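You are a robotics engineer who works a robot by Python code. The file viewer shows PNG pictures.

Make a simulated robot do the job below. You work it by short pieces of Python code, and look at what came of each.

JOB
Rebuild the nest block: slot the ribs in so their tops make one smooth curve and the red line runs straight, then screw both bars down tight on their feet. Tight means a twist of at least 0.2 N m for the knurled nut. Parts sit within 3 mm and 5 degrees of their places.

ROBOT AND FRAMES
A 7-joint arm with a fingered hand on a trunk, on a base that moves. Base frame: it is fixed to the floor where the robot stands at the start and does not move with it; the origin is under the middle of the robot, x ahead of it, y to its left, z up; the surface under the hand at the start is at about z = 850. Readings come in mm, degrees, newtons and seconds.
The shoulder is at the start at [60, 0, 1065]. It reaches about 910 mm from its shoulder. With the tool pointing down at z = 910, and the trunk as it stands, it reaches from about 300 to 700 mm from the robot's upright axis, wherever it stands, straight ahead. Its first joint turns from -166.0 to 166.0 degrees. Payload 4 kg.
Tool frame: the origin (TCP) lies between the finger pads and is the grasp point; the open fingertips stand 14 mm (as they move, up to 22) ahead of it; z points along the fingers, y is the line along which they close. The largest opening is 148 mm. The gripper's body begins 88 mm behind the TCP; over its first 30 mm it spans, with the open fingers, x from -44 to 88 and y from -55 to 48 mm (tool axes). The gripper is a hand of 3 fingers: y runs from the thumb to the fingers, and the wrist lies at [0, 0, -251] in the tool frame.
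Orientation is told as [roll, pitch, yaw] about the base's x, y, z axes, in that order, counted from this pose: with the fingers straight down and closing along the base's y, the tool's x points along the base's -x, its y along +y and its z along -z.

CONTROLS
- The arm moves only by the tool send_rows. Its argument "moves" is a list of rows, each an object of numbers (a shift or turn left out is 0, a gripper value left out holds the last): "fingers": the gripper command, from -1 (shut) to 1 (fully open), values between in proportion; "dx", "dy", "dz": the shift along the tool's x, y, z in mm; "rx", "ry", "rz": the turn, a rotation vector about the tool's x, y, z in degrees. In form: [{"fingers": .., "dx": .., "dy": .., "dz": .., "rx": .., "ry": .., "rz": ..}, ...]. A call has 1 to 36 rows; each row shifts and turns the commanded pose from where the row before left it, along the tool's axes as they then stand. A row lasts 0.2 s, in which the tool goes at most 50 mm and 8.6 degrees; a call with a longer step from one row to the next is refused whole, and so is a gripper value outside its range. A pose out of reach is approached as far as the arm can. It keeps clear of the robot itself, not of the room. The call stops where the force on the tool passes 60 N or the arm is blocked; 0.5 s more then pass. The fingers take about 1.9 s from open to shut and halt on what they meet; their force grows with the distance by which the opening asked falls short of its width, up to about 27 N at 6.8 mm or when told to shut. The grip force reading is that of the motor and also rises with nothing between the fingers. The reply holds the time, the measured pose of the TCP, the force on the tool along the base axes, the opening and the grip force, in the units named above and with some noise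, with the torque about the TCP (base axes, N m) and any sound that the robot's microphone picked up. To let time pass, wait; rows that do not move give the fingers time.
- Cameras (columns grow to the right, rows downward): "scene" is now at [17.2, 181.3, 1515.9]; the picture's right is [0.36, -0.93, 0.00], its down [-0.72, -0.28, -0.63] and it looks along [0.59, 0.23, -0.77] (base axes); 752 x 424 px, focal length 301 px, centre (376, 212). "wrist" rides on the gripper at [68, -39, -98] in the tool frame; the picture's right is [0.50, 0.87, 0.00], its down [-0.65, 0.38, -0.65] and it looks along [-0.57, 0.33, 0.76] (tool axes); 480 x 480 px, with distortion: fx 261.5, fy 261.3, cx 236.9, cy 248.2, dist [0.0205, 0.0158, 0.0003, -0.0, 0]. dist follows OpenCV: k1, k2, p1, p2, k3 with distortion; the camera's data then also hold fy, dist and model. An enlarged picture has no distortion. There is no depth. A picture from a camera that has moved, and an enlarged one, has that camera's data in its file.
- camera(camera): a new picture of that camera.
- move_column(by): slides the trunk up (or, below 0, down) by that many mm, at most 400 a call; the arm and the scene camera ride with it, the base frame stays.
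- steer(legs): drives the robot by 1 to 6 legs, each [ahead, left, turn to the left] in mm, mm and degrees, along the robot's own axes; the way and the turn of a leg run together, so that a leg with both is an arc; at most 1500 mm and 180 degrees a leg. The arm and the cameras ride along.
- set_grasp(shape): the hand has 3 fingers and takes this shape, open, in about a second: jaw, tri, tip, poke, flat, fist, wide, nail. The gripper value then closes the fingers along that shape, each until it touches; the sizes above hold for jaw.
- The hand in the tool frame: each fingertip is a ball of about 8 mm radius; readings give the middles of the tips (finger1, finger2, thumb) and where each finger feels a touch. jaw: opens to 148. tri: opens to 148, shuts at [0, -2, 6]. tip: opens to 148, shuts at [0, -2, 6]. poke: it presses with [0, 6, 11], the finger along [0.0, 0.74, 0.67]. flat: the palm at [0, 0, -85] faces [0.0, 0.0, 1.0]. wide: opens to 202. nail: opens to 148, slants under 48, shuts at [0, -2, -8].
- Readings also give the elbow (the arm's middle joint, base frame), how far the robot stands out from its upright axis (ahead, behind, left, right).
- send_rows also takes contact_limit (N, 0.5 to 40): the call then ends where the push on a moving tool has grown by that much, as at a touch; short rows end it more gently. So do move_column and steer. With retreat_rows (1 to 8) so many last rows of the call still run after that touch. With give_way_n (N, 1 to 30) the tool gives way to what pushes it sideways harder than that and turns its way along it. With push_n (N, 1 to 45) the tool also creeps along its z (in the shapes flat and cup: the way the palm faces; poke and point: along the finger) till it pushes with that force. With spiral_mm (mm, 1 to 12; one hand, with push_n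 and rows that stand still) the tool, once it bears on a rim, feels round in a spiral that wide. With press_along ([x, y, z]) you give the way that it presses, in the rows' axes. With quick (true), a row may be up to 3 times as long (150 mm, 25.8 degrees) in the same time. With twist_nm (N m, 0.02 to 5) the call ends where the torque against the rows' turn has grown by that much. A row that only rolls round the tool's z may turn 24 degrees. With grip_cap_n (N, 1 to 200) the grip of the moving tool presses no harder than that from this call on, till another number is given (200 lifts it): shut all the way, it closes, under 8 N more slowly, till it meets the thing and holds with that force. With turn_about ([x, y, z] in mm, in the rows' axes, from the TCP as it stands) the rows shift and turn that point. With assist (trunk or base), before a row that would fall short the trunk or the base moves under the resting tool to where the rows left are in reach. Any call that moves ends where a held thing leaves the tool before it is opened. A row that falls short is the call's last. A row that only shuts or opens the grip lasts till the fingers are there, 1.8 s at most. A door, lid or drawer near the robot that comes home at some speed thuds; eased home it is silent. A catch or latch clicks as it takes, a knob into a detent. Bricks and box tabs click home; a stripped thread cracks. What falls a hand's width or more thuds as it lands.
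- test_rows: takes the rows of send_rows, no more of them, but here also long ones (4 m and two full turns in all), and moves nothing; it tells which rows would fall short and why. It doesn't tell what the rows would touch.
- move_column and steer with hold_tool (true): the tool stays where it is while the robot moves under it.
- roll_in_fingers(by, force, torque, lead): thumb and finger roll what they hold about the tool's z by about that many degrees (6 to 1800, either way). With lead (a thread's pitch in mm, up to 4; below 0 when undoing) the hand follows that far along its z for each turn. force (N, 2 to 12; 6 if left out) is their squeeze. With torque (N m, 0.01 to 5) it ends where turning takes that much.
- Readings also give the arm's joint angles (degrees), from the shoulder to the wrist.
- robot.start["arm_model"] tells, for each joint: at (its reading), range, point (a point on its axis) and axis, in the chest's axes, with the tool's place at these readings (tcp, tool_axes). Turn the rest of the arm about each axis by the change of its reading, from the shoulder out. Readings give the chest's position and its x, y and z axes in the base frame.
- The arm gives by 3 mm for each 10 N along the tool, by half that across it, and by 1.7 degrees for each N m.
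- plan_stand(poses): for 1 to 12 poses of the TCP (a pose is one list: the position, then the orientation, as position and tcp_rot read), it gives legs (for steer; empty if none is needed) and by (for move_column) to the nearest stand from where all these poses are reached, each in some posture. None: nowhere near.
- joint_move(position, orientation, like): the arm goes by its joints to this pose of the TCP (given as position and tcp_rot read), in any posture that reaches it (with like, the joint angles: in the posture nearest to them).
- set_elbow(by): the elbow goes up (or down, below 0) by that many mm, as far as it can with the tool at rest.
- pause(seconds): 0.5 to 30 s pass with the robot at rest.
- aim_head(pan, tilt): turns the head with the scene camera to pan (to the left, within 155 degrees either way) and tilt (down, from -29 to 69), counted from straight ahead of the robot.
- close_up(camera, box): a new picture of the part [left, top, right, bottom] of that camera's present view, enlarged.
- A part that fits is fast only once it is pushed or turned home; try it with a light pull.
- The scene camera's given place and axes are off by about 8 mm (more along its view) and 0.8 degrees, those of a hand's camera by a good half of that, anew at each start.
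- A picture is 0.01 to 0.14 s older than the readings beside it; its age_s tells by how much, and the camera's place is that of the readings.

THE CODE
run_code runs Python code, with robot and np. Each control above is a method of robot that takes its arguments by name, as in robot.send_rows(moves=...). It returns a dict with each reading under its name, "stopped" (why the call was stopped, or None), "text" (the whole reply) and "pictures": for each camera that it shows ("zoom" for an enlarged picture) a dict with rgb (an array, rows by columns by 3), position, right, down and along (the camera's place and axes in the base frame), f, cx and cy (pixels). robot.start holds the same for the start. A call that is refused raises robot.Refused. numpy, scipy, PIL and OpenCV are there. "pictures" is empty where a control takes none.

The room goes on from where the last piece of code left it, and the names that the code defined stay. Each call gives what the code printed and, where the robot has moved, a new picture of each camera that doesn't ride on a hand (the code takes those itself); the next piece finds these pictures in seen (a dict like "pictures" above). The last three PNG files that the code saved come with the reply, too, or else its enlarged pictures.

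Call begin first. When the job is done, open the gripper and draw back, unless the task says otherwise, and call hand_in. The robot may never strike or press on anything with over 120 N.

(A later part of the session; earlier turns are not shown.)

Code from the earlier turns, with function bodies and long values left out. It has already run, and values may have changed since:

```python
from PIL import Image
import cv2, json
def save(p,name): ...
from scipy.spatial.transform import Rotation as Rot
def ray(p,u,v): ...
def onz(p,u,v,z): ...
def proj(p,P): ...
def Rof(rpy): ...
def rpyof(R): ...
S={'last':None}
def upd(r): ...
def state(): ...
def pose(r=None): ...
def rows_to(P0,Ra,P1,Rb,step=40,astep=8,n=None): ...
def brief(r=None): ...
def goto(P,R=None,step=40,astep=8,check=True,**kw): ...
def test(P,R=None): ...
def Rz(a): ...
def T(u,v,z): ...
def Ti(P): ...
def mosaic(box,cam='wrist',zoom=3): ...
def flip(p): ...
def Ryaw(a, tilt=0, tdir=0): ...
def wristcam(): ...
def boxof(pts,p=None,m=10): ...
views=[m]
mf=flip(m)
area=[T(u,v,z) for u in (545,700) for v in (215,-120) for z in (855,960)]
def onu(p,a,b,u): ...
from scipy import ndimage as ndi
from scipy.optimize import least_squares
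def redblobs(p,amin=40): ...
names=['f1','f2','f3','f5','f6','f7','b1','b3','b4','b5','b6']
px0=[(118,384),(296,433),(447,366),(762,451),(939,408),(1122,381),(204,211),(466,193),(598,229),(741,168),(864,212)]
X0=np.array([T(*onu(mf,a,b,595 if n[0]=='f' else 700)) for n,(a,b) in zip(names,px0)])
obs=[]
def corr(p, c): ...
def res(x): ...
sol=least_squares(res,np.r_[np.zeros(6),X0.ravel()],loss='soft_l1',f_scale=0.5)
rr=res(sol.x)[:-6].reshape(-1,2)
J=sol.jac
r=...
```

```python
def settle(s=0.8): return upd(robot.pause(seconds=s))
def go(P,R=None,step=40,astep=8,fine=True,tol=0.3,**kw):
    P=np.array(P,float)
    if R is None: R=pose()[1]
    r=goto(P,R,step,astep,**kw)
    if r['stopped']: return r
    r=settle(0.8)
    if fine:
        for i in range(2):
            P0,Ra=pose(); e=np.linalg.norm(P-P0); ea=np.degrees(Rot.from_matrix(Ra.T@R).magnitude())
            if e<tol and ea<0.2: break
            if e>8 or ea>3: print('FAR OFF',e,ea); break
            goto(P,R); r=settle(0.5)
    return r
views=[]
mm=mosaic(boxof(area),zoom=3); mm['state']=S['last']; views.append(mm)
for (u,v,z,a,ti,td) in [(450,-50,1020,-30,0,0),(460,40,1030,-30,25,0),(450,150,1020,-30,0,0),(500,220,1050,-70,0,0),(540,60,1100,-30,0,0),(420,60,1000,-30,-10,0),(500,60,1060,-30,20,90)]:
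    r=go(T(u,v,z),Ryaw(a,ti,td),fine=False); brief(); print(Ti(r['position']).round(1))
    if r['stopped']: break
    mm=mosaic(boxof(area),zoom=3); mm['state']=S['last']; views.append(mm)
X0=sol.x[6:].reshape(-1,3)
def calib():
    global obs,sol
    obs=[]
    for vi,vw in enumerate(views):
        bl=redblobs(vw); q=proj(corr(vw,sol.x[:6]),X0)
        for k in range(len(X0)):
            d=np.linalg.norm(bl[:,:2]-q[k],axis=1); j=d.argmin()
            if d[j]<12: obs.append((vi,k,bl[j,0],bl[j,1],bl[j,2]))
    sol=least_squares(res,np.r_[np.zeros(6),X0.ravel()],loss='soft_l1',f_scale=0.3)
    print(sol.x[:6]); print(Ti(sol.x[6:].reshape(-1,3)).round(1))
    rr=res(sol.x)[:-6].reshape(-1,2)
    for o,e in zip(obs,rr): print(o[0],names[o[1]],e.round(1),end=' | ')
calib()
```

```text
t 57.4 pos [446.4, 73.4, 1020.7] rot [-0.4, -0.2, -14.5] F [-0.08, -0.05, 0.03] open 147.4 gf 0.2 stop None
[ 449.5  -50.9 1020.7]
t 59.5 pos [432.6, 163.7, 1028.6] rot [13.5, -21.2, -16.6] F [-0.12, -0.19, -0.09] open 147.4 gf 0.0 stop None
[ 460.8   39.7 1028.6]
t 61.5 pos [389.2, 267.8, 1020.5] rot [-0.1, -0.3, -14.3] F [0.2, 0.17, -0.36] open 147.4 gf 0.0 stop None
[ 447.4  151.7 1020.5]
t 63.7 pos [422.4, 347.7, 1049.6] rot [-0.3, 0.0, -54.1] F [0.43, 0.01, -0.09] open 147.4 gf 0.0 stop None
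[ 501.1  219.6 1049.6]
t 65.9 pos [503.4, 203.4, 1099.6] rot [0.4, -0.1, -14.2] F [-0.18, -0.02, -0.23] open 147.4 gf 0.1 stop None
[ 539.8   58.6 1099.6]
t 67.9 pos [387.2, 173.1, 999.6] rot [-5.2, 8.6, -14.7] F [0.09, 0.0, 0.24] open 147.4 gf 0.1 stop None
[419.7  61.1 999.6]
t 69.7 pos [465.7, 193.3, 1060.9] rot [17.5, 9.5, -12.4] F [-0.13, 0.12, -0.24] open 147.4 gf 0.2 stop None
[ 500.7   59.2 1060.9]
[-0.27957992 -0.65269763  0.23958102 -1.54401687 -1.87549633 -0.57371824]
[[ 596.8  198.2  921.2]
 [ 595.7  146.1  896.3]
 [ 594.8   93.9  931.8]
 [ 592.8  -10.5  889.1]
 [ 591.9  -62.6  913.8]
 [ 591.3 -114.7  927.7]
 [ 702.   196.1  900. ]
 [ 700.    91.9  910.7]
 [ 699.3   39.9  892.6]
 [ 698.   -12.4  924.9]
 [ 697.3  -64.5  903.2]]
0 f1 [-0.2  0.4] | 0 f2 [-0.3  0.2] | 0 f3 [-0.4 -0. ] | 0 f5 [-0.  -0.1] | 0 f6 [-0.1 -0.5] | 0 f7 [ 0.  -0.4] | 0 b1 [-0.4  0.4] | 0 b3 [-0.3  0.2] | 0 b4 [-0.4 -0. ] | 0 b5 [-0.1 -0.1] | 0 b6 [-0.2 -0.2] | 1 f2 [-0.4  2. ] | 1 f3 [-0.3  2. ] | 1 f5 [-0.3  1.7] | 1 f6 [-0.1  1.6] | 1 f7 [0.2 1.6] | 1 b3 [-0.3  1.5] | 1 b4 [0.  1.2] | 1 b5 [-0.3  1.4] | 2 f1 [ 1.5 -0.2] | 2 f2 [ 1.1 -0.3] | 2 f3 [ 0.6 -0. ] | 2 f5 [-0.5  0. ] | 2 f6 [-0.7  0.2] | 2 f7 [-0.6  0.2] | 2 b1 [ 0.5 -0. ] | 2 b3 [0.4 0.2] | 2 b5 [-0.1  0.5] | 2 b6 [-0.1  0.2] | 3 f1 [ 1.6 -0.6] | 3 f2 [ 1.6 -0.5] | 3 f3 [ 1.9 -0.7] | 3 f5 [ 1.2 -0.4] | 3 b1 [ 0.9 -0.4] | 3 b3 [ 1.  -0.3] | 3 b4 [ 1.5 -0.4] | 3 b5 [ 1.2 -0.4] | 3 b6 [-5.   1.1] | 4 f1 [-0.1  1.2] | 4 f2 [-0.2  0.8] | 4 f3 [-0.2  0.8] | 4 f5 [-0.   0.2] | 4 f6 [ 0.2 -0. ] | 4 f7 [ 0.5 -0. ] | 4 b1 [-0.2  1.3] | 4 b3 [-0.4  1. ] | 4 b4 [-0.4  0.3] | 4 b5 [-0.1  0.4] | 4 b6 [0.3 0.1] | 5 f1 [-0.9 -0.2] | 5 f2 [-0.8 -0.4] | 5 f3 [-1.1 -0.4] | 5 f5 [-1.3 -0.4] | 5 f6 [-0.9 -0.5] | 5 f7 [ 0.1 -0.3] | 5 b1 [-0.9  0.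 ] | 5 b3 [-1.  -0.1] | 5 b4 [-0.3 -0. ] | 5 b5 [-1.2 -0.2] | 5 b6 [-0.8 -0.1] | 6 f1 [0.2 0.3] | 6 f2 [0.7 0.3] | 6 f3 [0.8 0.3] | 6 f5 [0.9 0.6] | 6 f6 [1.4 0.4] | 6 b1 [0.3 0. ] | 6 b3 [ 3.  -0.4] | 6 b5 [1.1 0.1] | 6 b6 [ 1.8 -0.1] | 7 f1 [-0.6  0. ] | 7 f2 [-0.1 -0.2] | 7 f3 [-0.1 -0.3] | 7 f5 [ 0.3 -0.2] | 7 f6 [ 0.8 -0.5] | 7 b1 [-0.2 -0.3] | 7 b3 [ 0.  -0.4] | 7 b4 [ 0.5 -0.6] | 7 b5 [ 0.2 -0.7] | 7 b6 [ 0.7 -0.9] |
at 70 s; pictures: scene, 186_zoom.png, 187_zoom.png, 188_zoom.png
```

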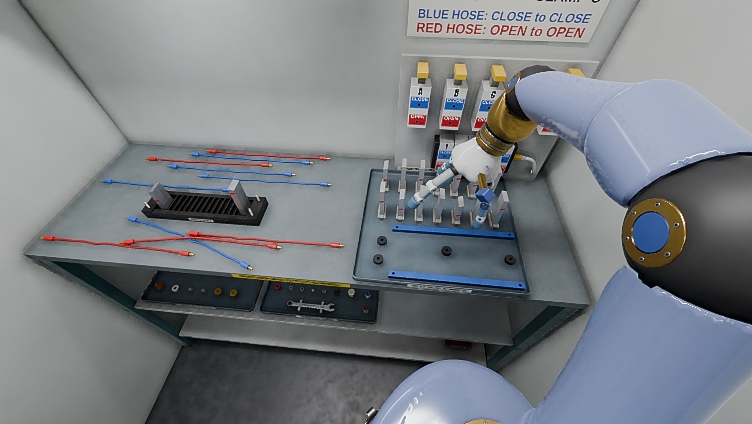

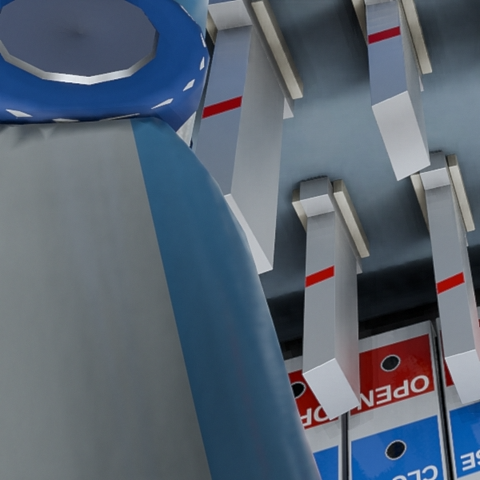

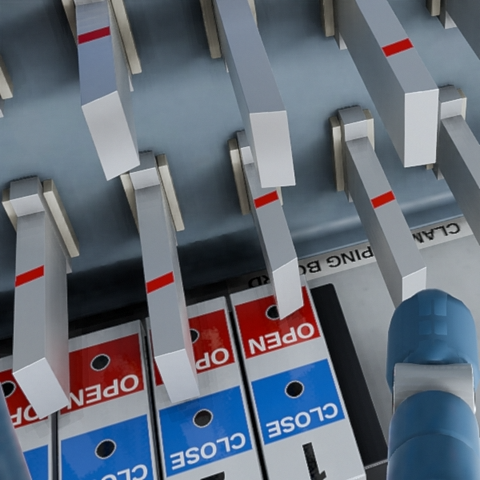

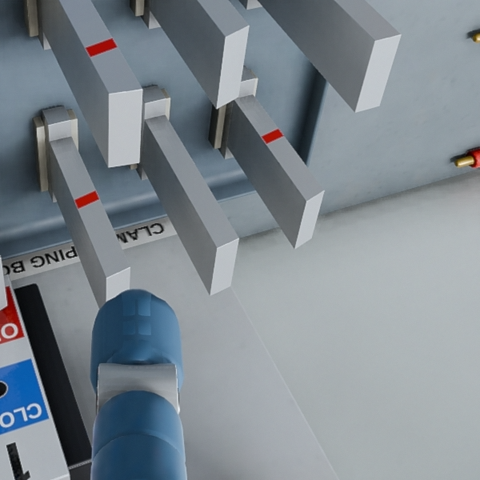

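```python
def corr(p,c):
    s=-1 if p.get('flipped') else 1
    A=np.stack([s*np.array(p['right']),s*np.array(p['down']),p['along']],1); U,_,Vt=np.linalg.svd(A); A=U@Vt
    B=A@Rot.from_rotvec(np.radians(c[:3])).as_matrix()
    q=dict(p); q['right'],q['down'],q['along']=s*B[:,0],s*B[:,1],B[:,2]; q['position']=np.array(p['position'])+A@c[3:6]
    if len(c)>6:
        q['f']=p['f']*(1+c[6]/100)
        if 'fy' in p: q['fy']=p['fy']*(1+c[6]/100)
        q['cx']=p['cx']+s*c[7]*p['f']/261.5; q['cy']=p['cy']+s*c[8]*p['f']/261.5
    return q
def res2(x):
    c=x[:9]; X=x[9:].reshape(-1,3); vs=[corr(v,c) for v in views]
    return np.concatenate([np.concatenate([proj(vs[vi],X[k])-[a,b] for vi,k,a,b,_ in obs]),c[:3]/0.5*0.5,c[3:6]/4*0.5,c[6:7]*0.5,c[7:9]*0.25])
s2=least_squares(res2,np.r_[sol.x[:6],0,0,0,sol.x[6:]],loss='soft_l1',f_scale=0.3)
print(s2.x[:9].round(2),s2.cost,sol.cost); print(Ti(s2.x[9:].reshape(-1,3)).round(1))
rr=res2(s2.x)[:-9].reshape(-1,2); oi=np.array([o[0] for o in obs])
for i in range(len(views)): print(i,np.median(rr[oi==i],0).round(2),np.median(abs(rr[oi==i]-np.median(rr[oi==i],0)),0).round(2))
save(flip(views[5]),'a.png'); save(flip(views[6]),'b.png'); save(flip(views[0]),'c.png')
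```

```text
[-0.11 -0.52  0.26  0.04 -1.91 -1.27  0.14  1.66 -0.98] 17.024790664630693 18.68456323668479
[[ 597.   198.7  921.4]
 [ 595.8  146.4  896.5]
 [ 594.9   94.3  932. ]
 [ 592.8  -10.2  889.4]
 [ 591.9  -62.2  914. ]
 [ 591.2 -114.3  927.9]
 [ 702.5  196.2  900.1]
 [ 700.2   91.9  910.9]
 [ 699.3   39.9  892.9]
 [ 697.9  -12.3  925. ]
 [ 697.3  -64.4  903.4]]
0 [-0.09 -0.03] [0.08 0.11]
1 [-0.27  1.34] [0.28 0.21]
2 [0.1  0.07] [0.18 0.09]
3 [ 1.11 -0.4 ] [0.45 0.26]
4 [-0.07  0.27] [0.13 0.28]
5 [-1.32 -0.2 ] [0.13 0.31]
6 [0.69 0.18] [0.22 0.26]
7 [ 0.01 -0.54] [0.08 0.22]
at 70 s; pictures: a.png, b.png, c.png
```

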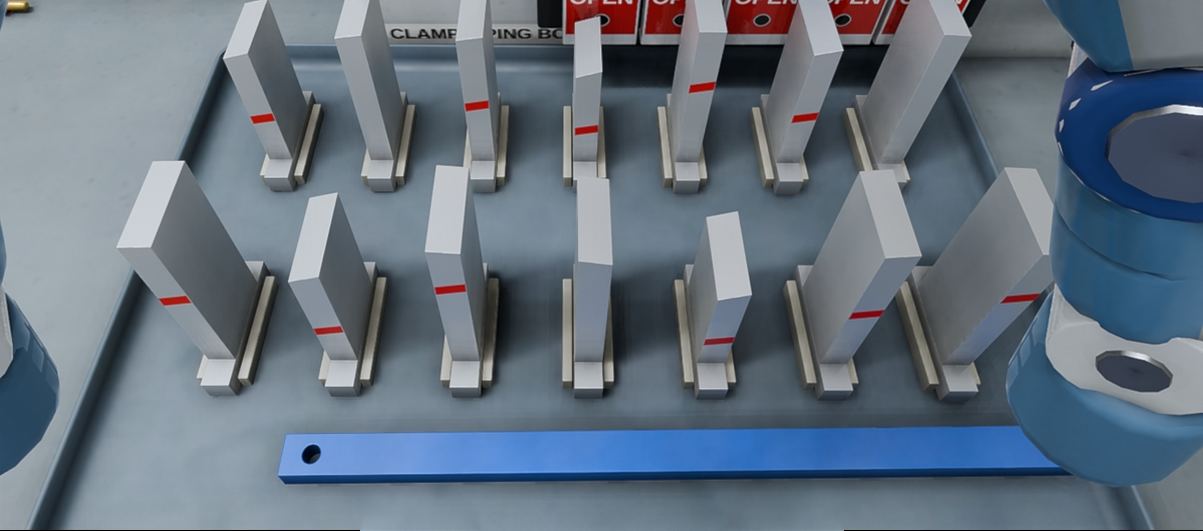

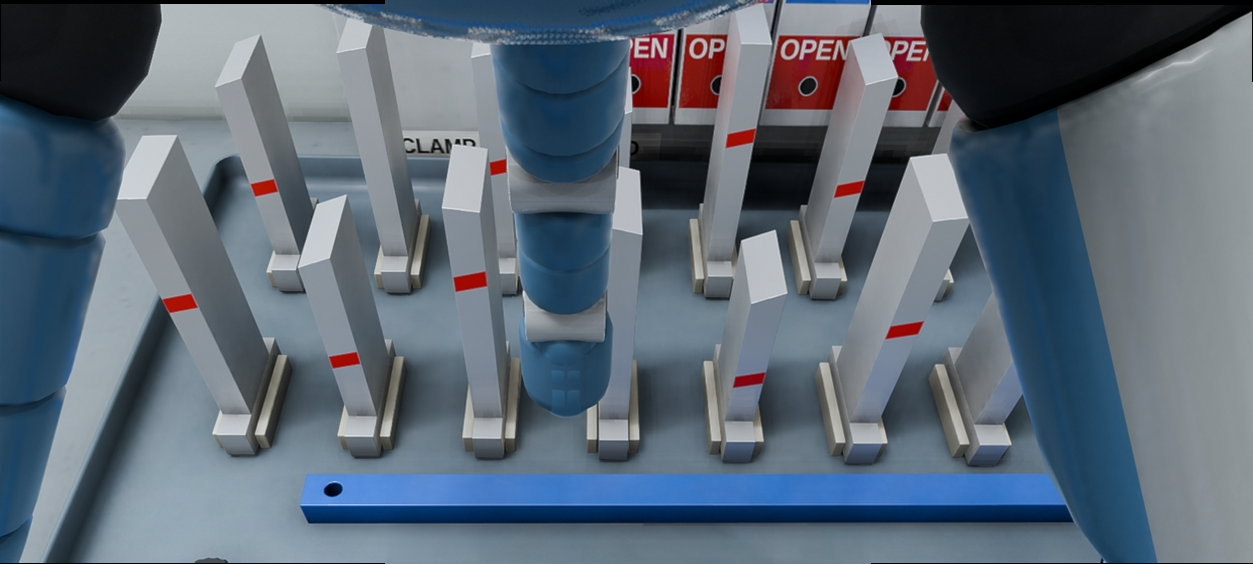

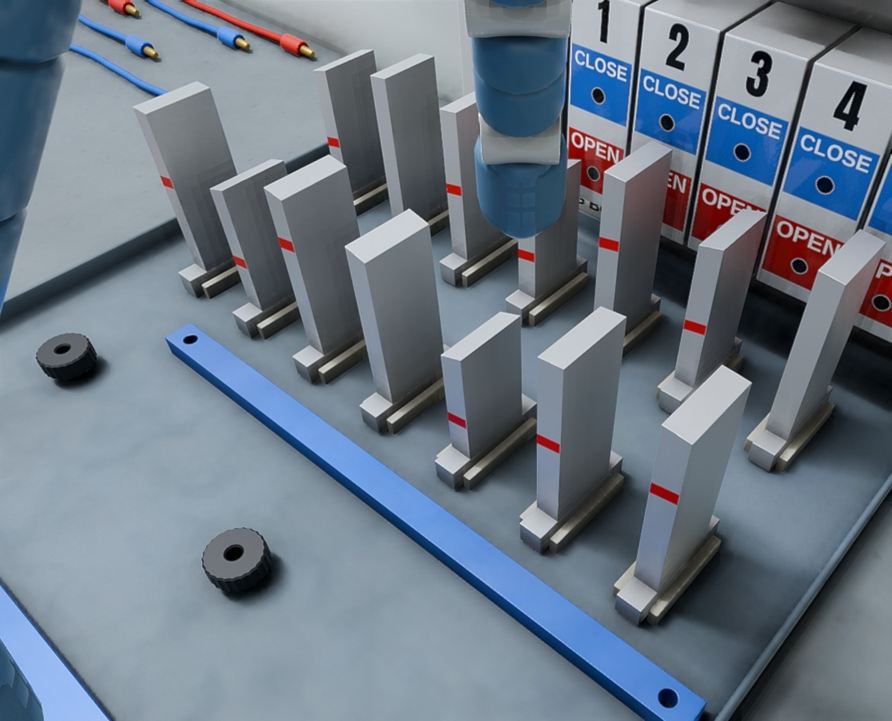

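```python
CAL=sol.x[:6].copy(); XM=sol.x[6:].reshape(-1,3)
TH=14.8
print(Ti(XM).round(1))
def C(p): return corr(p,CAL)
def ortho(p,org,ex,ey,w,h,s=5):
    # org: table coords of top-left; ex,ey unit dirs (table coords); w,h mm
    gx,gy=np.meshgrid(np.arange(int(w*s))/s,np.arange(int(h*s))/s)
    Pt=np.array(org,float)+gx[...,None]*np.array(ex,float)+gy[...,None]*np.array(ey,float)
    q=proj(p,Pt@Rz(TH).T).astype(np.float32)
    return cv2.remap(p['rgb'],q[...,0],q[...,1],cv2.INTER_CUBIC)
def ticks(im,x0,dx,y0,dy,s,step=10,grid=False):
    im=np.ascontiguousarray(im).copy(); H,W=im.shape[:2]
    for val in range(-2000,2000,step):
        x=(val-x0)*dx*s
        if 0<=x<W:
            cv2.line(im,(int(round(x)),0),(int(round(x)),H if grid else 8),(255,255,0),1)
            if val%(2*step)==0 or step*s>45: cv2.putText(im,str(val),(int(x)-12,20),0,0.4,(255,255,0),1,cv2.LINE_AA)
        y=(val-y0)*dy*s
        if 0<=y<H:
            cv2.line(im,(0,int(round(y))),(W if grid else 8,int(round(y))),(255,255,0),1); cv2.putText(im,str(val),(10,int(y)+4),0,0.4,(255,255,0),1,cv2.LINE_AA)
    return im
def front(p,u,v0,v1,z0,z1,s=4,**k): return ticks(ortho(p,[u,v0,z1],[0,-1,0],[0,0,-1],v0-v1,z1-z0,s),v0,-1,z1,-1,s,**k)
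def top(p,z,u0,u1,v0,v1,s=4,**k): return ticks(ortho(p,[u1,v0,z],[0,-1,0],[-1,0,0],v0-v1,u1-u0,s),v0,-1,u1,-1,s,**k)
def side(p,v,u0,u1,z0,z1,s=4,**k): return ticks(ortho(p,[u0,v,z1],[1,0,0],[0,0,-1],u1-u0,z1-z0,s),u0,1,z1,-1,s,**k)
def sv(im,n): Image.fromarray(im).save(n+'.png')
uf=Ti(XM)[:6,0].mean(); ub=Ti(XM)[6:,0].mean(); print(uf,ub)
sv(front(C(views[2]),uf,230,-130,850,975),'a'); sv(front(C(views[2]),ub,230,-130,850,975),'b')
sv(np.hstack([side(C(views[0]),Ti(XM)[5,1]+6,570,660,845,975,s=6),side(C(views[4]),Ti(XM)[0,1]+6,570,660,845,975,s=6),side(C(views[2]),Ti(XM)[0,1]-6,570,660,845,975,s=6)]),'c')
```

```text
[[ 5.932e+02  2.086e+02  9.212e+02]
 [ 5.931e+02  1.565e+02  8.963e+02]
 [ 5.931e+02  1.043e+02  9.318e+02]
 [ 5.929e+02 -1.000e-01  8.891e+02]
 [ 5.929e+02 -5.220e+01  9.138e+02]
 [ 5.932e+02 -1.044e+02  9.277e+02]
 [ 6.985e+02  2.083e+02  9.000e+02]
 [ 6.983e+02  1.041e+02  9.107e+02]
 [ 6.985e+02  5.210e+01  8.926e+02]
 [ 6.981e+02 -3.000e-01  9.249e+02]
 [ 6.983e+02 -5.230e+01  9.032e+02]]
593.0813546419209 698.3434522965941
at 70 s; pictures: a.png, b.png, c.png
```

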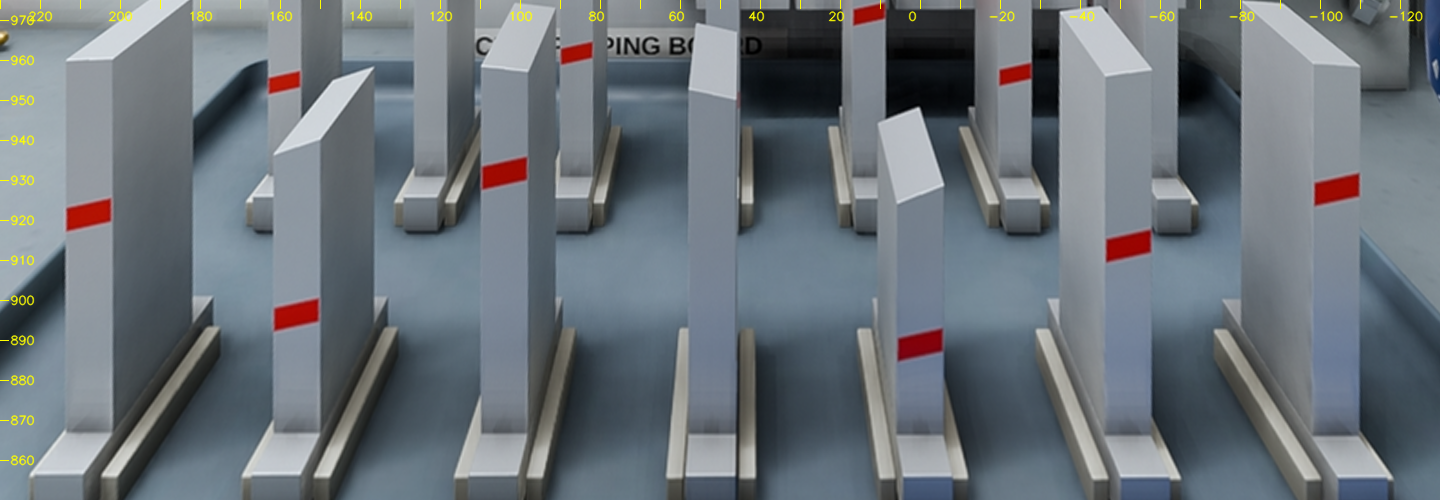

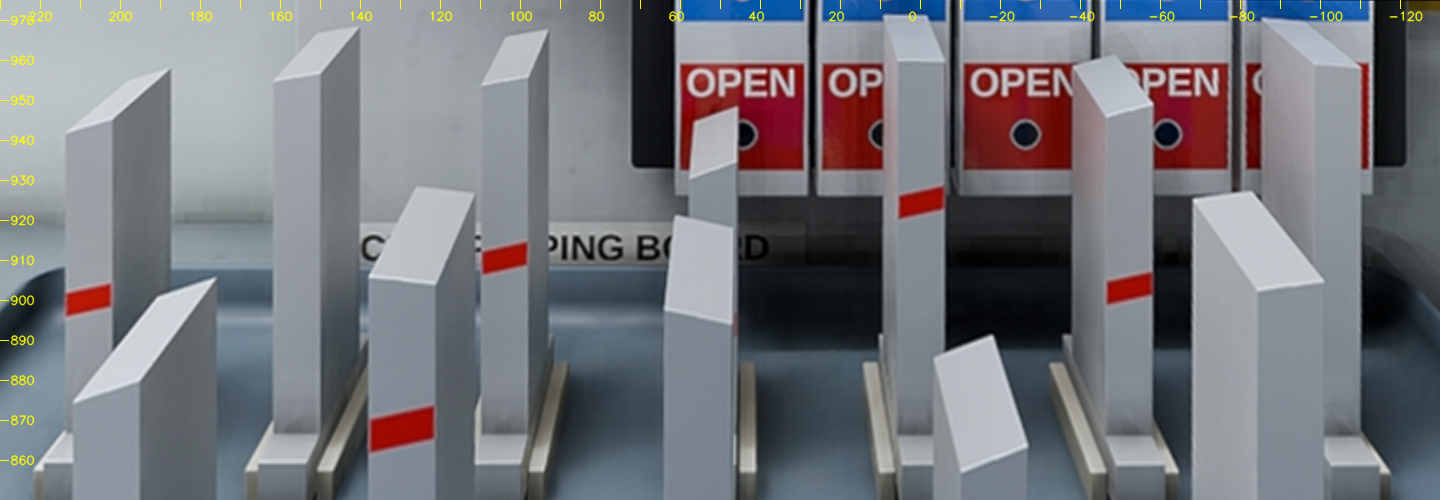

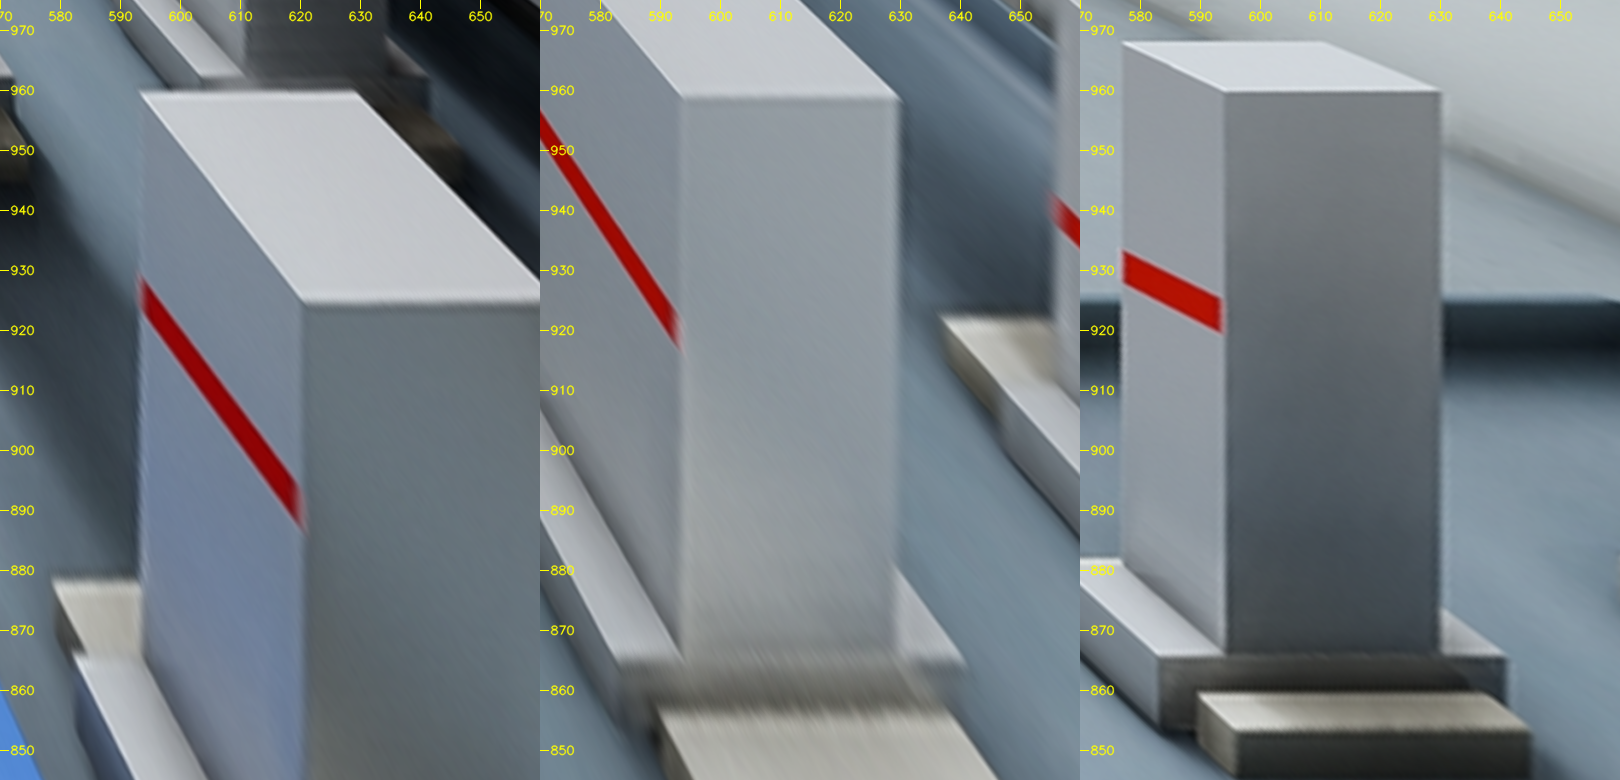

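```python
def base():
    x,y,h=S['last']['robot x, y, heading']; return Ti([x,y,0])[:2],h-TH
def drive(u,v,h=0,**kw):
    x,y,hh=S['last']['robot x, y, heading']
    d=Rz(-hh)@(T(u,v,0)-np.array([x,y,0]))
    r=upd(robot.steer(legs=[[float(d[0]),float(d[1]),0.0]],**kw))
    if r['stopped']: print('STOPPED',r['stopped'])
    return r
r=go([450,0,1100],Rof([0,0,-30]),fine=False); brief()
r=upd(robot.steer(legs=[[0,0,14.6]])); print(r['text'])
r=drive(0,680); print(r['text']); print(base())
r=robot.aim_head(pan=-10,tilt=55)
```

```text
t 71.9 pos [448.2, 0.2, 1099.8] rot [0.0, 0.4, -29.8] F [-0.09, -0.1, 0.08] open 147.4 gf 0.1 stop None
t: 73.1
position: [434.7, 113.9, 1098.8]
tcp_rot: [-0.1, 0.4, -15.1]
force: [-0.1, 0.3, -0.2]
torque: [-0.01, -0.03, -0.01]
opening: 147.4
gripper_force: 0.0
shape: tri
fingertips: [[71.5, 41.9, 6.2], [-70.3, 41.7, 5.6], [0.6, -82.8, 5.5]]
joint angles: [0.0, 5.4, 0.1, 99.4, 0.1, 75.4, -60.1]
elbow: [124.7, 33.6, 1399.1]
trunk travel left (down, up): [-500.0, 90.0]
robot x, y, heading: [-0.4, -0.1, 14.9]
stands out: [540.0, 310.0, 342.0, 299.0]
chest position: [-0.0, -0.0, 1064.0]
chest axes: [[0.9672, 0.2542, -0.0001], [-0.2542, 0.9672, 0.0], [0.0001, 0.0, 1.0]]
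head pan, tilt: [21.4, 50.7]
t: 77.9
position: [267.1, 766.5, 1098.5]
tcp_rot: [0.0, 0.4, -15.6]
force: [0.3, 0.5, 0.5]
torque: [0.01, 0.02, 0.02]
opening: 147.4
gripper_force: 0.1
shape: tri
fingertips: [[71.5, 41.9, 6.2], [-70.3, 41.7, 5.6], [0.6, -82.8, 5.5]]
joint angles: [0.1, 5.4, 0.0, 99.4, 0.1, 75.4, -60.2]
elbow: [-44.1, 687.2, 1396.4]
trunk travel left (down, up): [-500.0, 90.0]
robot x, y, heading: [-169.3, 653.0, 14.3]
stands out: [540.0, 310.0, 341.0, 320.0]
chest position: [-168.8, 656.1, 1066.0]
chest axes: [[0.969, 0.247, 0.0], [-0.247, 0.969, 0.0002], [0.0001, -0.0002, 1.0]]
head pan, tilt: [21.4, 50.7]
(array([  3.12288024, 674.58263958]), -0.5)
at 79 s; pictures: scene
```

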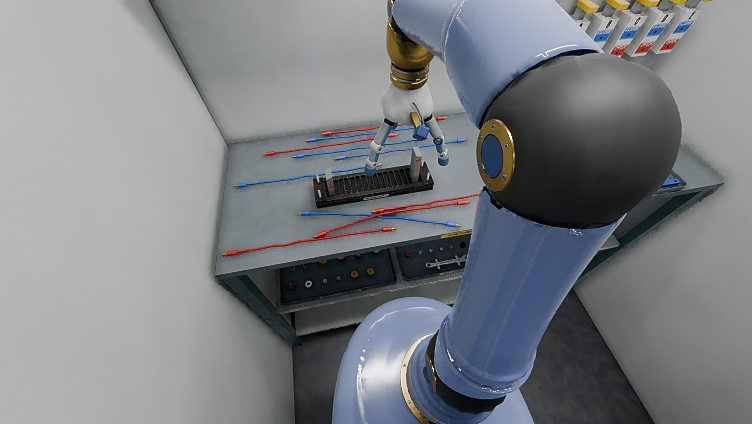

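```python
blk=[T(u,v,z) for u in (480,600) for v in (560,900) for z in (850,960)]
bv=[]
for (u,v,z,a,ti,td) in [(450,720,1050,-30,0,0),(520,720,1060,-30,-20,0),(400,720,1000,-30,20,0),(470,860,1050,-75,0,0),(470,590,1050,15,0,0)]:
    P=T(u,v,z); R=Ryaw(a,ti,td); tx=test(P,R).split('\n')[0]
    if 'every row' not in tx: print(tx); continue
    r=go(P,R,fine=False); settle(0.5); brief()
    if r['stopped']: break
    mm=mosaic(boxof(blk),zoom=3.5); mm['state']=S['last']; bv.append(mm)
for i,n in [(0,'a'),(1,'b'),(2,'c')]: save(flip(bv[i]),n+'.png')
```

```text
t 81.4 pos [250.3, 811.2, 1049.3] rot [0.0, -0.2, -15.2] F [-0.04, 0.2, 0.07] open 147.4 gf 0.2 stop None
t 83.7 pos [319.5, 827.5, 1060.4] rot [-10.3, 17.2, -16.7] F [-0.04, -0.16, 0.21] open 147.4 gf 0.2 stop None
t 86.4 pos [202.4, 799.2, 999.9] rot [10.4, -16.8, -16.7] F [-0.11, 0.21, -0.19] open 147.4 gf 0.0 stop None
t 89.5 pos [234.6, 952.8, 1050.2] rot [0.3, -0.3, -60.3] F [-0.27, 0.38, 0.17] open 147.4 gf 0.0 stop None
t 93.8 pos [303.9, 689.4, 1050.8] rot [0.0, 0.3, 29.8] F [-0.24, 0.06, 0.4] open 147.4 gf 0.2 stop None
at 94 s; pictures: scene, a.png, b.png, c.png
```

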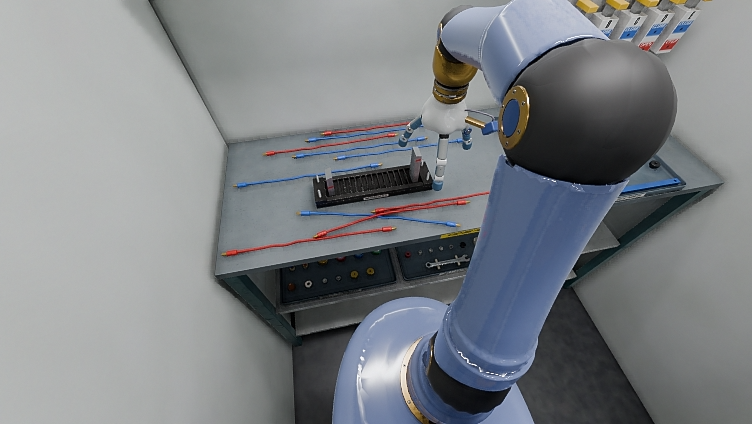

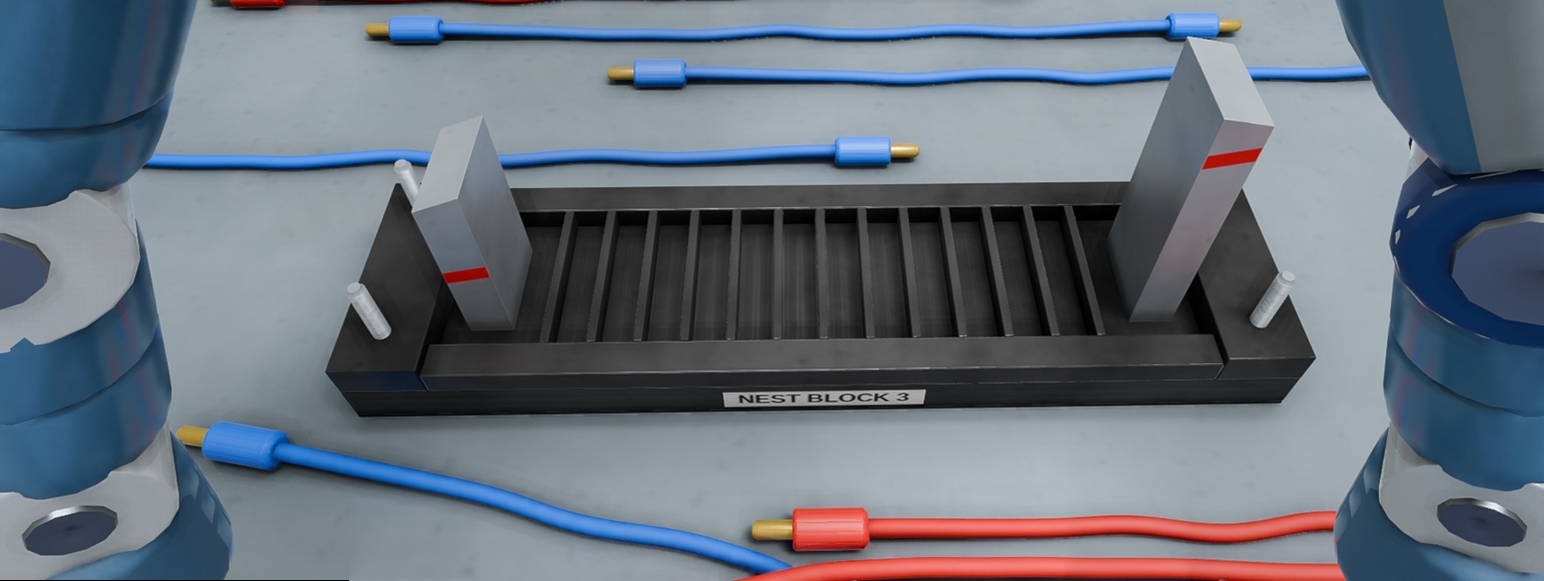

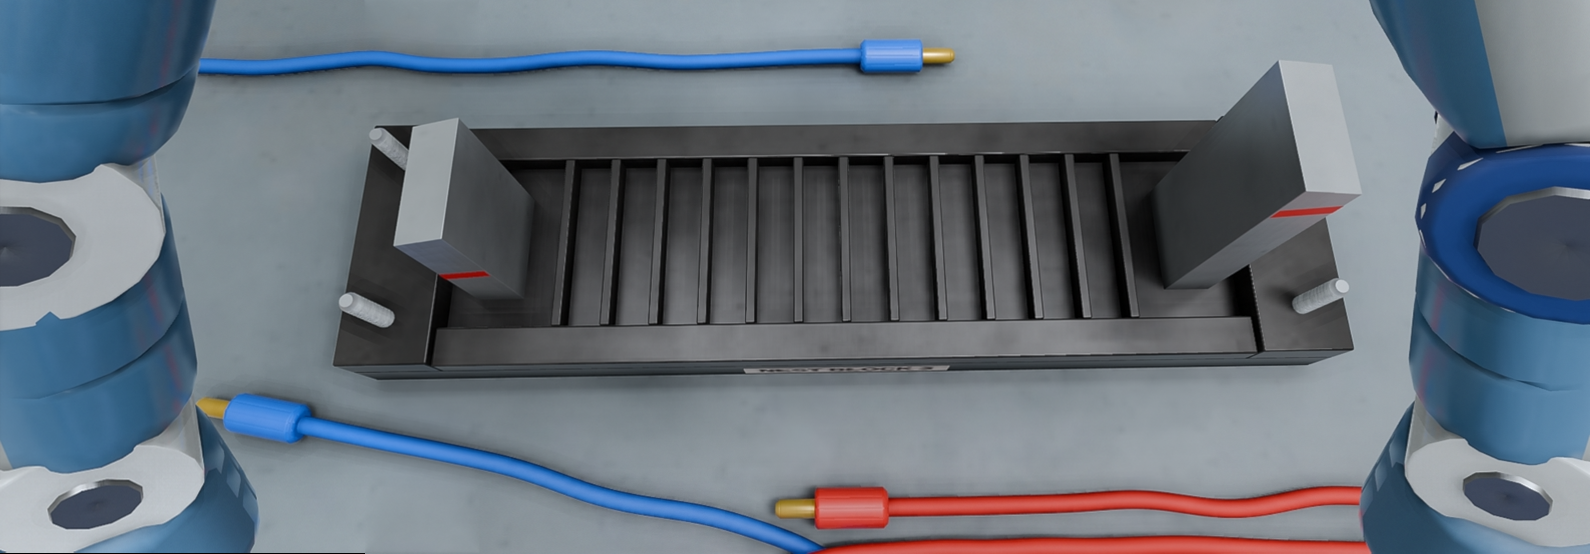

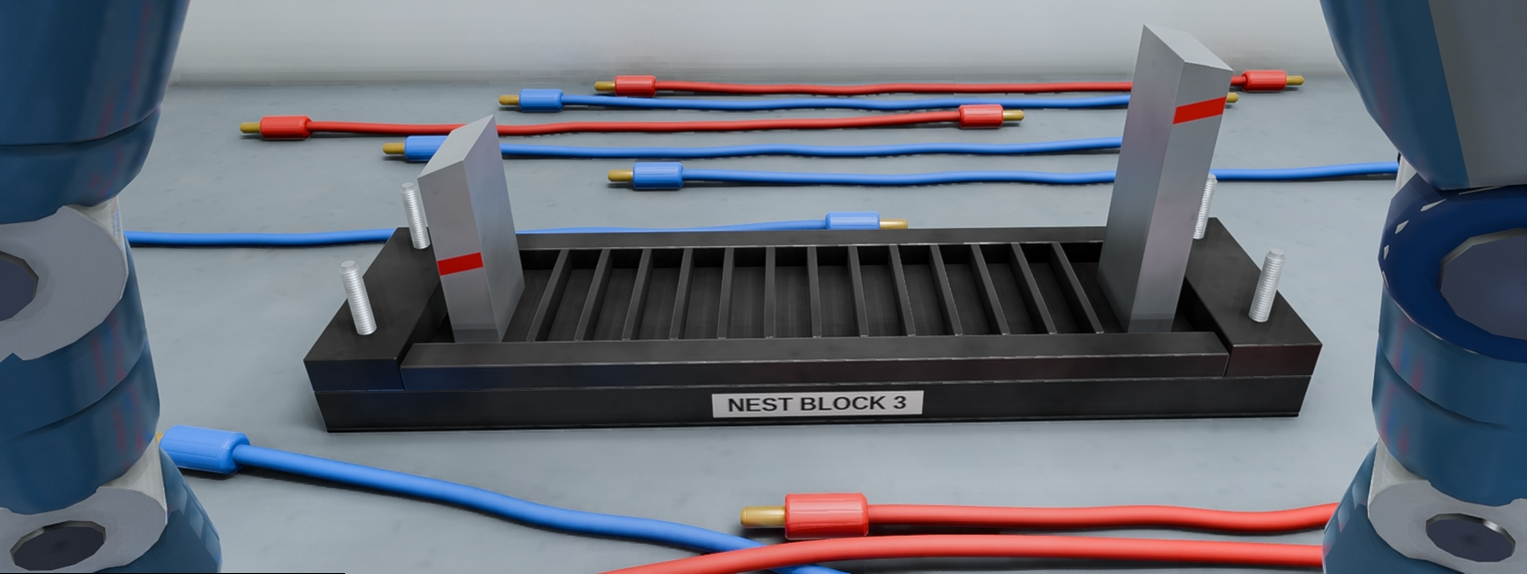

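```python
def tri(ps,pts):
    A=np.zeros((3,3)); b=np.zeros(3); rs=[]
    for p,q in zip(ps,pts):
        if q is None: continue
        o,d=ray(p,*q); M=np.eye(3)-np.outer(d,d); A+=M; b+=M@o; rs.append((o,M))
    X=np.linalg.solve(A,b); return Ti(X), max(np.linalg.norm(M@(X-o)) for o,M in rs)
np.set_printoptions(suppress=True,precision=2,linewidth=160)
B=[C(flip(v)) for v in bv]
pts=dict(FL=[(326,372),(333,366),(304,359)],FR=[(1315,358),(1353,348),(1322,344)],sFL=[(353,288),(348,301),(347,264)],sFR=[(1287,276),(1340,287),(1275,253)],sBL=[(401,164),(378,135),(408,185)],
 eLl=[(412,210),(394,246),(419,177)],eLr=[(456,196),(440,241),(462,160)],eRl=[(1225,120),(1305,192),(1185,63)],eRr=[(1274,125),(1360,193),(1232,69)],
 railL=[(421,377),(431,365),(401,370)],railLi=[(431,344),(438,328),(412,343)],railRi=[(1213,334),(1250,317),(1213,332)],d1=[(570,212),(571,160),(566,250)],d13=[(1069,206),(1113,154),(1057,243)],botFL=[(359,416),(378,380),(328,432)],eLbot=[(472,330),(479,298),None],eRbot=[(1130,321),(1168,288),(1128,332)])
for k,v in pts.items(): print(k,*tri(B[:3],v))
save(B[3],'a.png'); save(B[4],'b.png')
```

```text
FL [524.69 875.64 880.2 ] 0.8190811056660897
FR [528.89 546.18 878.75] 0.7567773383063804
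sFL [539.78 861.66 906.21] 0.5320272640747122
sFR [543.12 561.41 905.34] 0.8116359534126435
sBL [594.01 862.   906.05] 0.5814840014913327
eLl [549.39 837.22 932.62] 1.059635451122983
eLr [549.13 822.23 938.74] 1.1545839429138363
eRl [551.93 600.3  967.47] 0.505729890235998
eRr [552.35 585.44 965.23] 0.5317244715092322
railL [525.79 846.65 874.53] 0.9855181484178164
railLi [537.51 846.09 876.26] 0.6260744650313159
railRi [540.05 576.69 875.78] 0.5798546572434817
d1 [597.48 808.4  874.95] 0.717593049097947
d13 [599.18 615.13 875.1 ] 0.48902789443995975
botFL [524.7  875.78 849.39] 0.7597267532591759
eLbot [549.12 837.14 867.97] 0.2890692382896969
eRbot [552.02 600.   866.77] 0.9383811504585109
at 94 s; pictures: a.png, b.png
```

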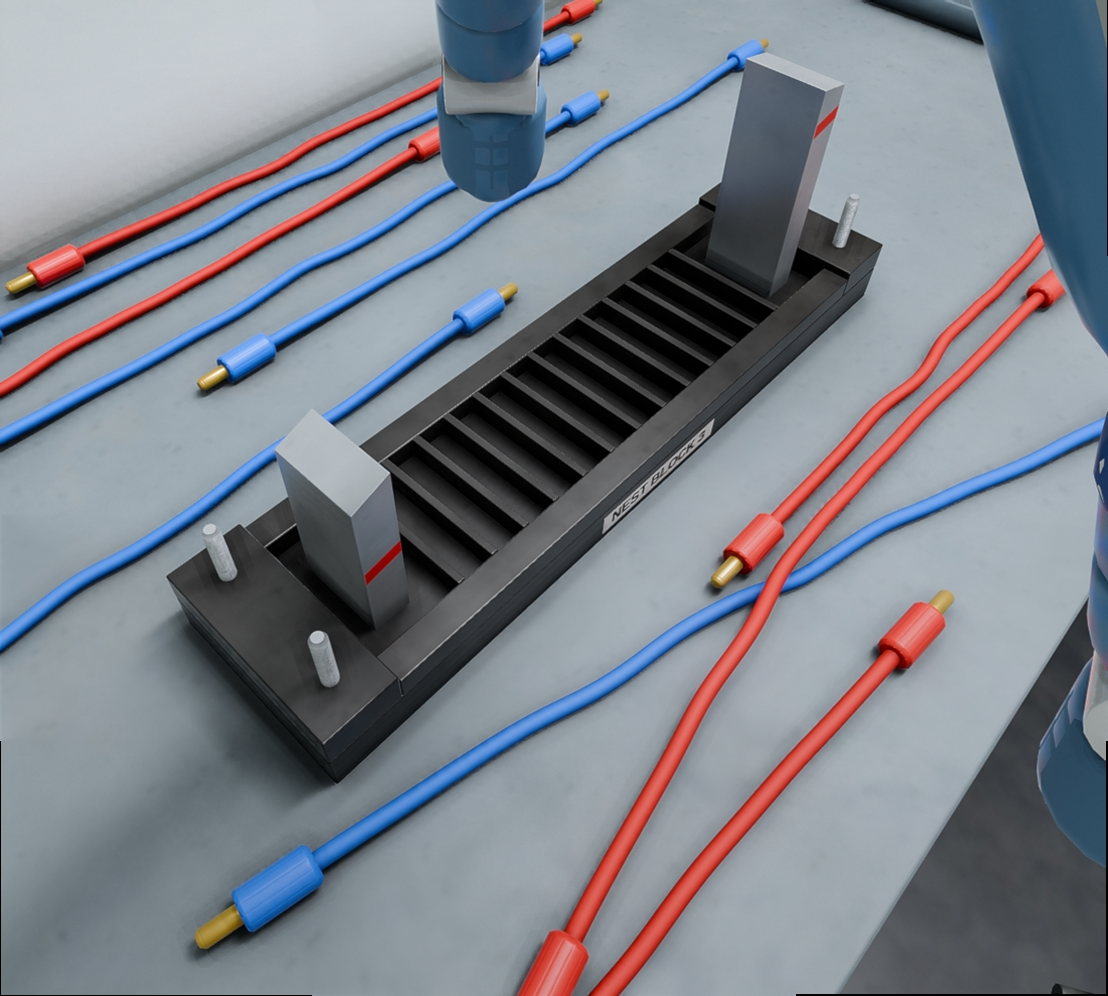

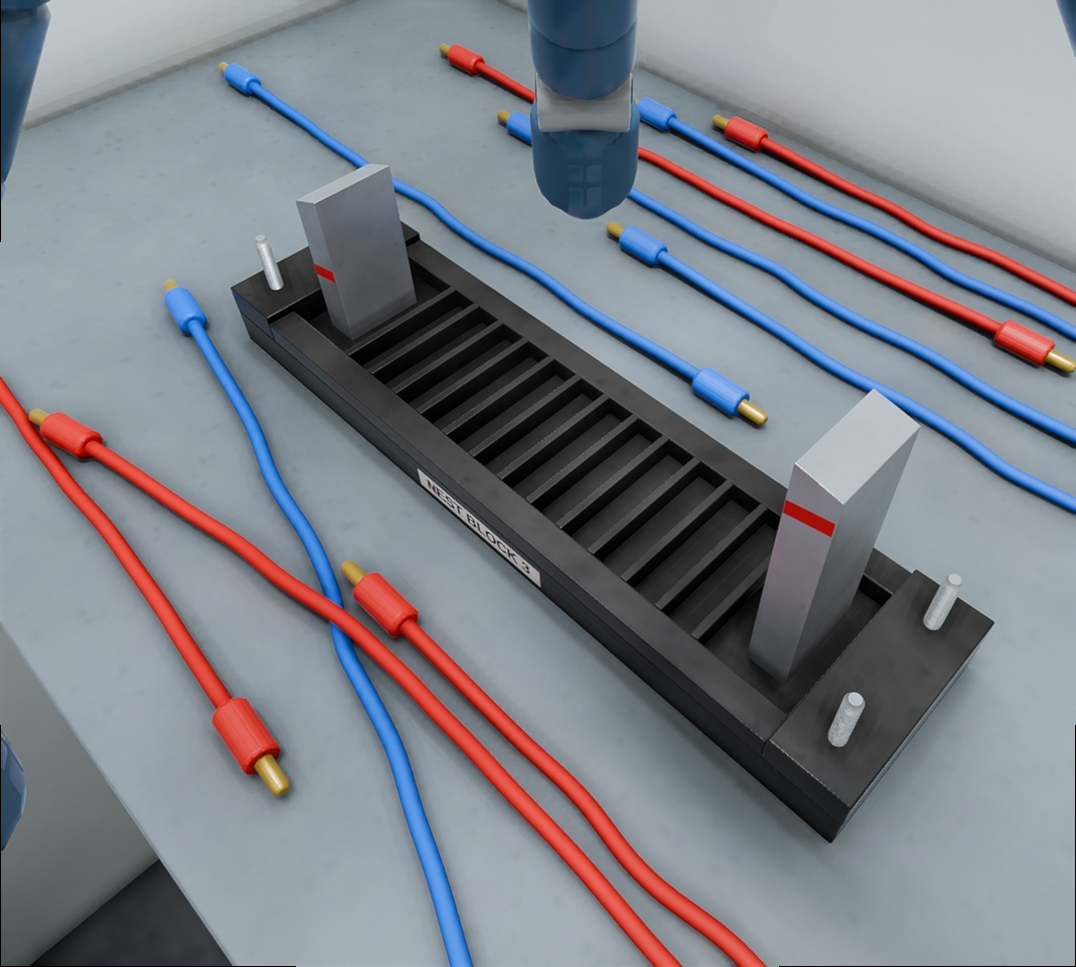

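```python
def fval(op): return float(np.clip(op/74-1,-1,1))
def fing(op,wait=3,**kw):
    return upd(robot.send_rows(moves=[{'fingers':fval(op)}]+[{}]*wait,**kw))
r=go(T(450,900,1200),Ryaw(-60,25,90),fine=False); brief()
robot.aim_head(pan=5,tilt=35)
ims=[]
for sh in ['tip','nail']:
    robot.set_grasp(shape=sh); r=fing(44,5); print(r['opening'],r['fingertips'])
    p=robot.camera(camera='scene')['pictures']['scene']; P,R=pose(); q=proj(p,P-R[:,2]*60)
    z=robot.close_up(camera='scene',box=[float(q[0]-110),float(q[1]-62),float(q[0]+110),float(q[1]+62)])['pictures']['zoom']; ims.append(z['rgb'])
    w=wristcam(); ims.append(w['rgb'][:424])
sv(np.vstack([np.hstack(ims[:2]),np.hstack(ims[2:])]),'a')
```

```text
t 97.0 pos [206.3, 986.5, 1200.7] rot [12.9, 21.5, -42.8] F [-0.02, -0.08, -0.16] open 147.4 gf 0.0 stop None
43.0 [[25.9, 14.7, 6.1], [-26.0, 15.0, 5.6], [0.1, -29.7, 6.2]]
42.3 [[25.8, 14.7, -8.3], [-26.1, 15.3, -8.2], [-0.9, -30.6, -7.8]]
at 107 s; pictures: scene, a.png
```

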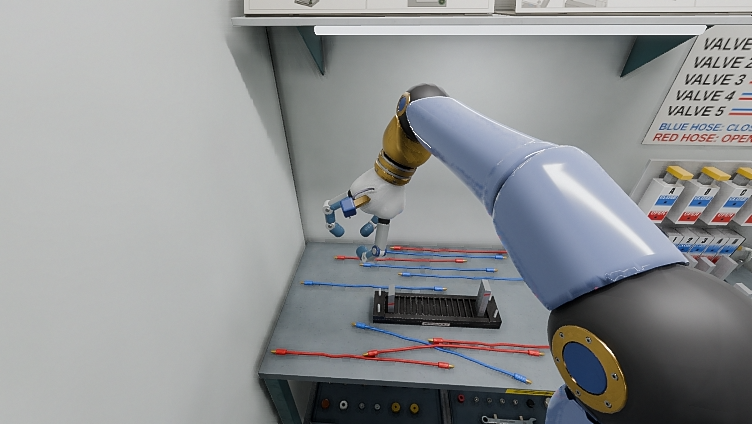

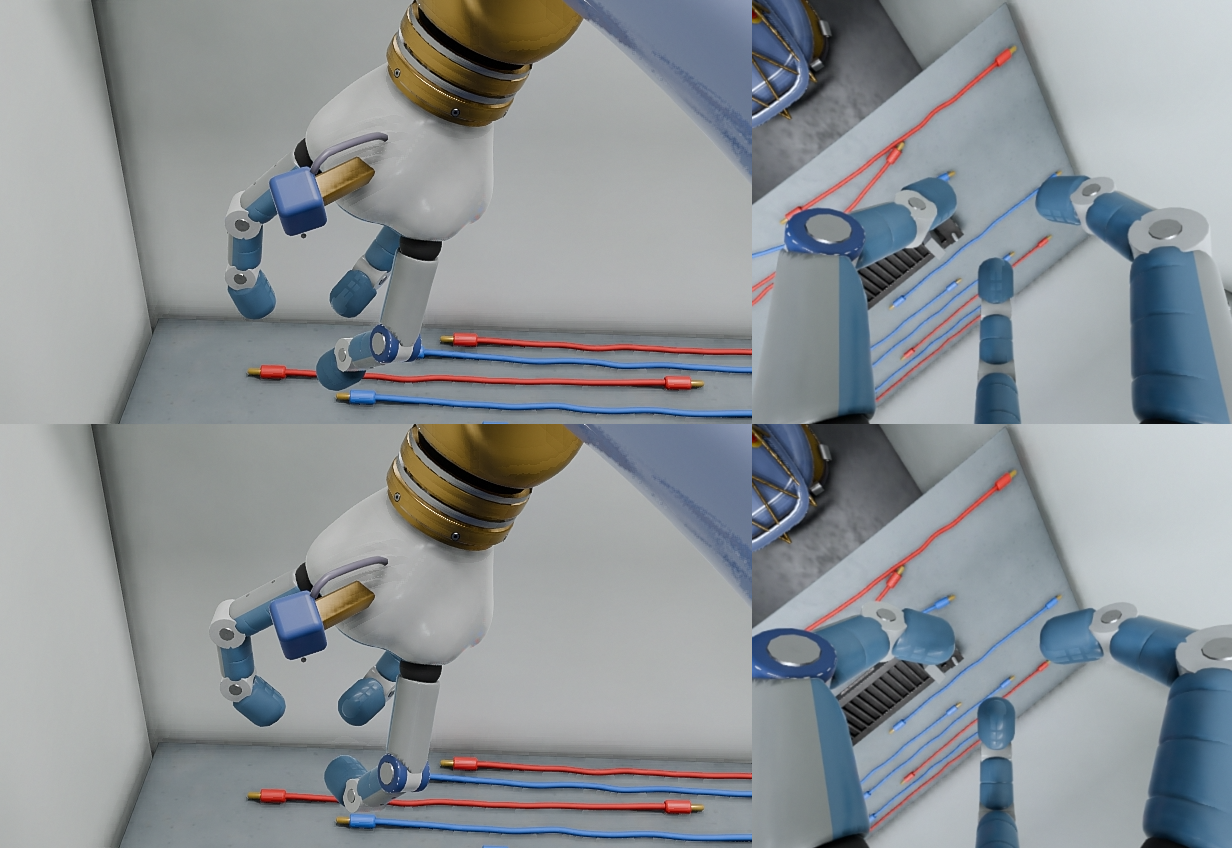

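```python
def tips(r=None):
    r=r or S['last']; P,R=pose(r); return P+np.array(r['fingertips'])@R.T
def drawtips(p,r=None,rad=8):
    im=p['rgb'].copy()
    for t in tips(r):
        q=proj(p,t); d=(t-p['position'])@p['along']
        cv2.circle(im,(int(q[0]*16),int(q[1]*16)),int(rad*p['f']/d*16),(255,0,0),1,cv2.LINE_AA,4); cv2.circle(im,(int(q[0]),int(q[1])),2,(255,255,0),-1)
    return im
r=go(T(450,800,1100),Ryaw(-60,0,90),fine=False)
robot.set_grasp(shape='tip'); ims=[]
for op in [44,20,0]:
    r=fing(op,8); print(r['opening'],r['fingertips'],r['gripper_force'])
    z=C(robot.close_up(camera='wrist',box=[120,130,360,370])['pictures']['zoom']); ims.append(drawtips(z))
sv(np.hstack(ims),'a')
print(r['text'])
r=fing(60,5)
```

```text
42.8 [[25.5, 15.2, 6.0], [-24.7, 15.2, 6.5], [-0.5, -29.9, 6.4]] 0.1
19.8 [[14.7, 8.6, 5.6], [-14.4, 8.8, 5.8], [-0.4, -18.9, 6.4]] 0.0
0.2 [[5.0, 2.4, 5.7], [-4.7, 2.5, 5.5], [-0.7, -5.4, 5.1]] 27.1
t: 118.9
position: [228.6, 888.5, 1100.1]
tcp_rot: [0.1, 0.1, -45.1]
force: [-0.3, 0.9, 0.9]
mean force: [-0.05, 0.08, 0.05]
torque: [-0.03, -0.01, 0.0]
opening: 0.2
gripper_force: 27.1
shape: tip
fingertips: [[5.0, 2.4, 5.7], [-4.7, 2.5, 5.5], [-0.7, -5.4, 5.1]]
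joint angles: [-3.1, 7.8, 17.2, 96.8, -2.3, 75.6, -10.0]
elbow: [-37.6, 706.1, 1394.4]
joints allow a turn about the tool's z of: [180.0, -160.0]
trunk travel left (down, up): [-500.0, 90.0]
robot x, y, heading: [-169.3, 652.8, 14.3]
stands out: [493.0, 310.0, 334.0, 320.0]
chest position: [-168.4, 655.2, 1065.2]
chest axes: [[0.969, 0.247, 0.0], [-0.247, 0.969, -0.0001], [0.0, 0.0001, 1.0]]
head pan, tilt: [5.0, 35.0]
at 121 s; pictures: scene, a.png
```

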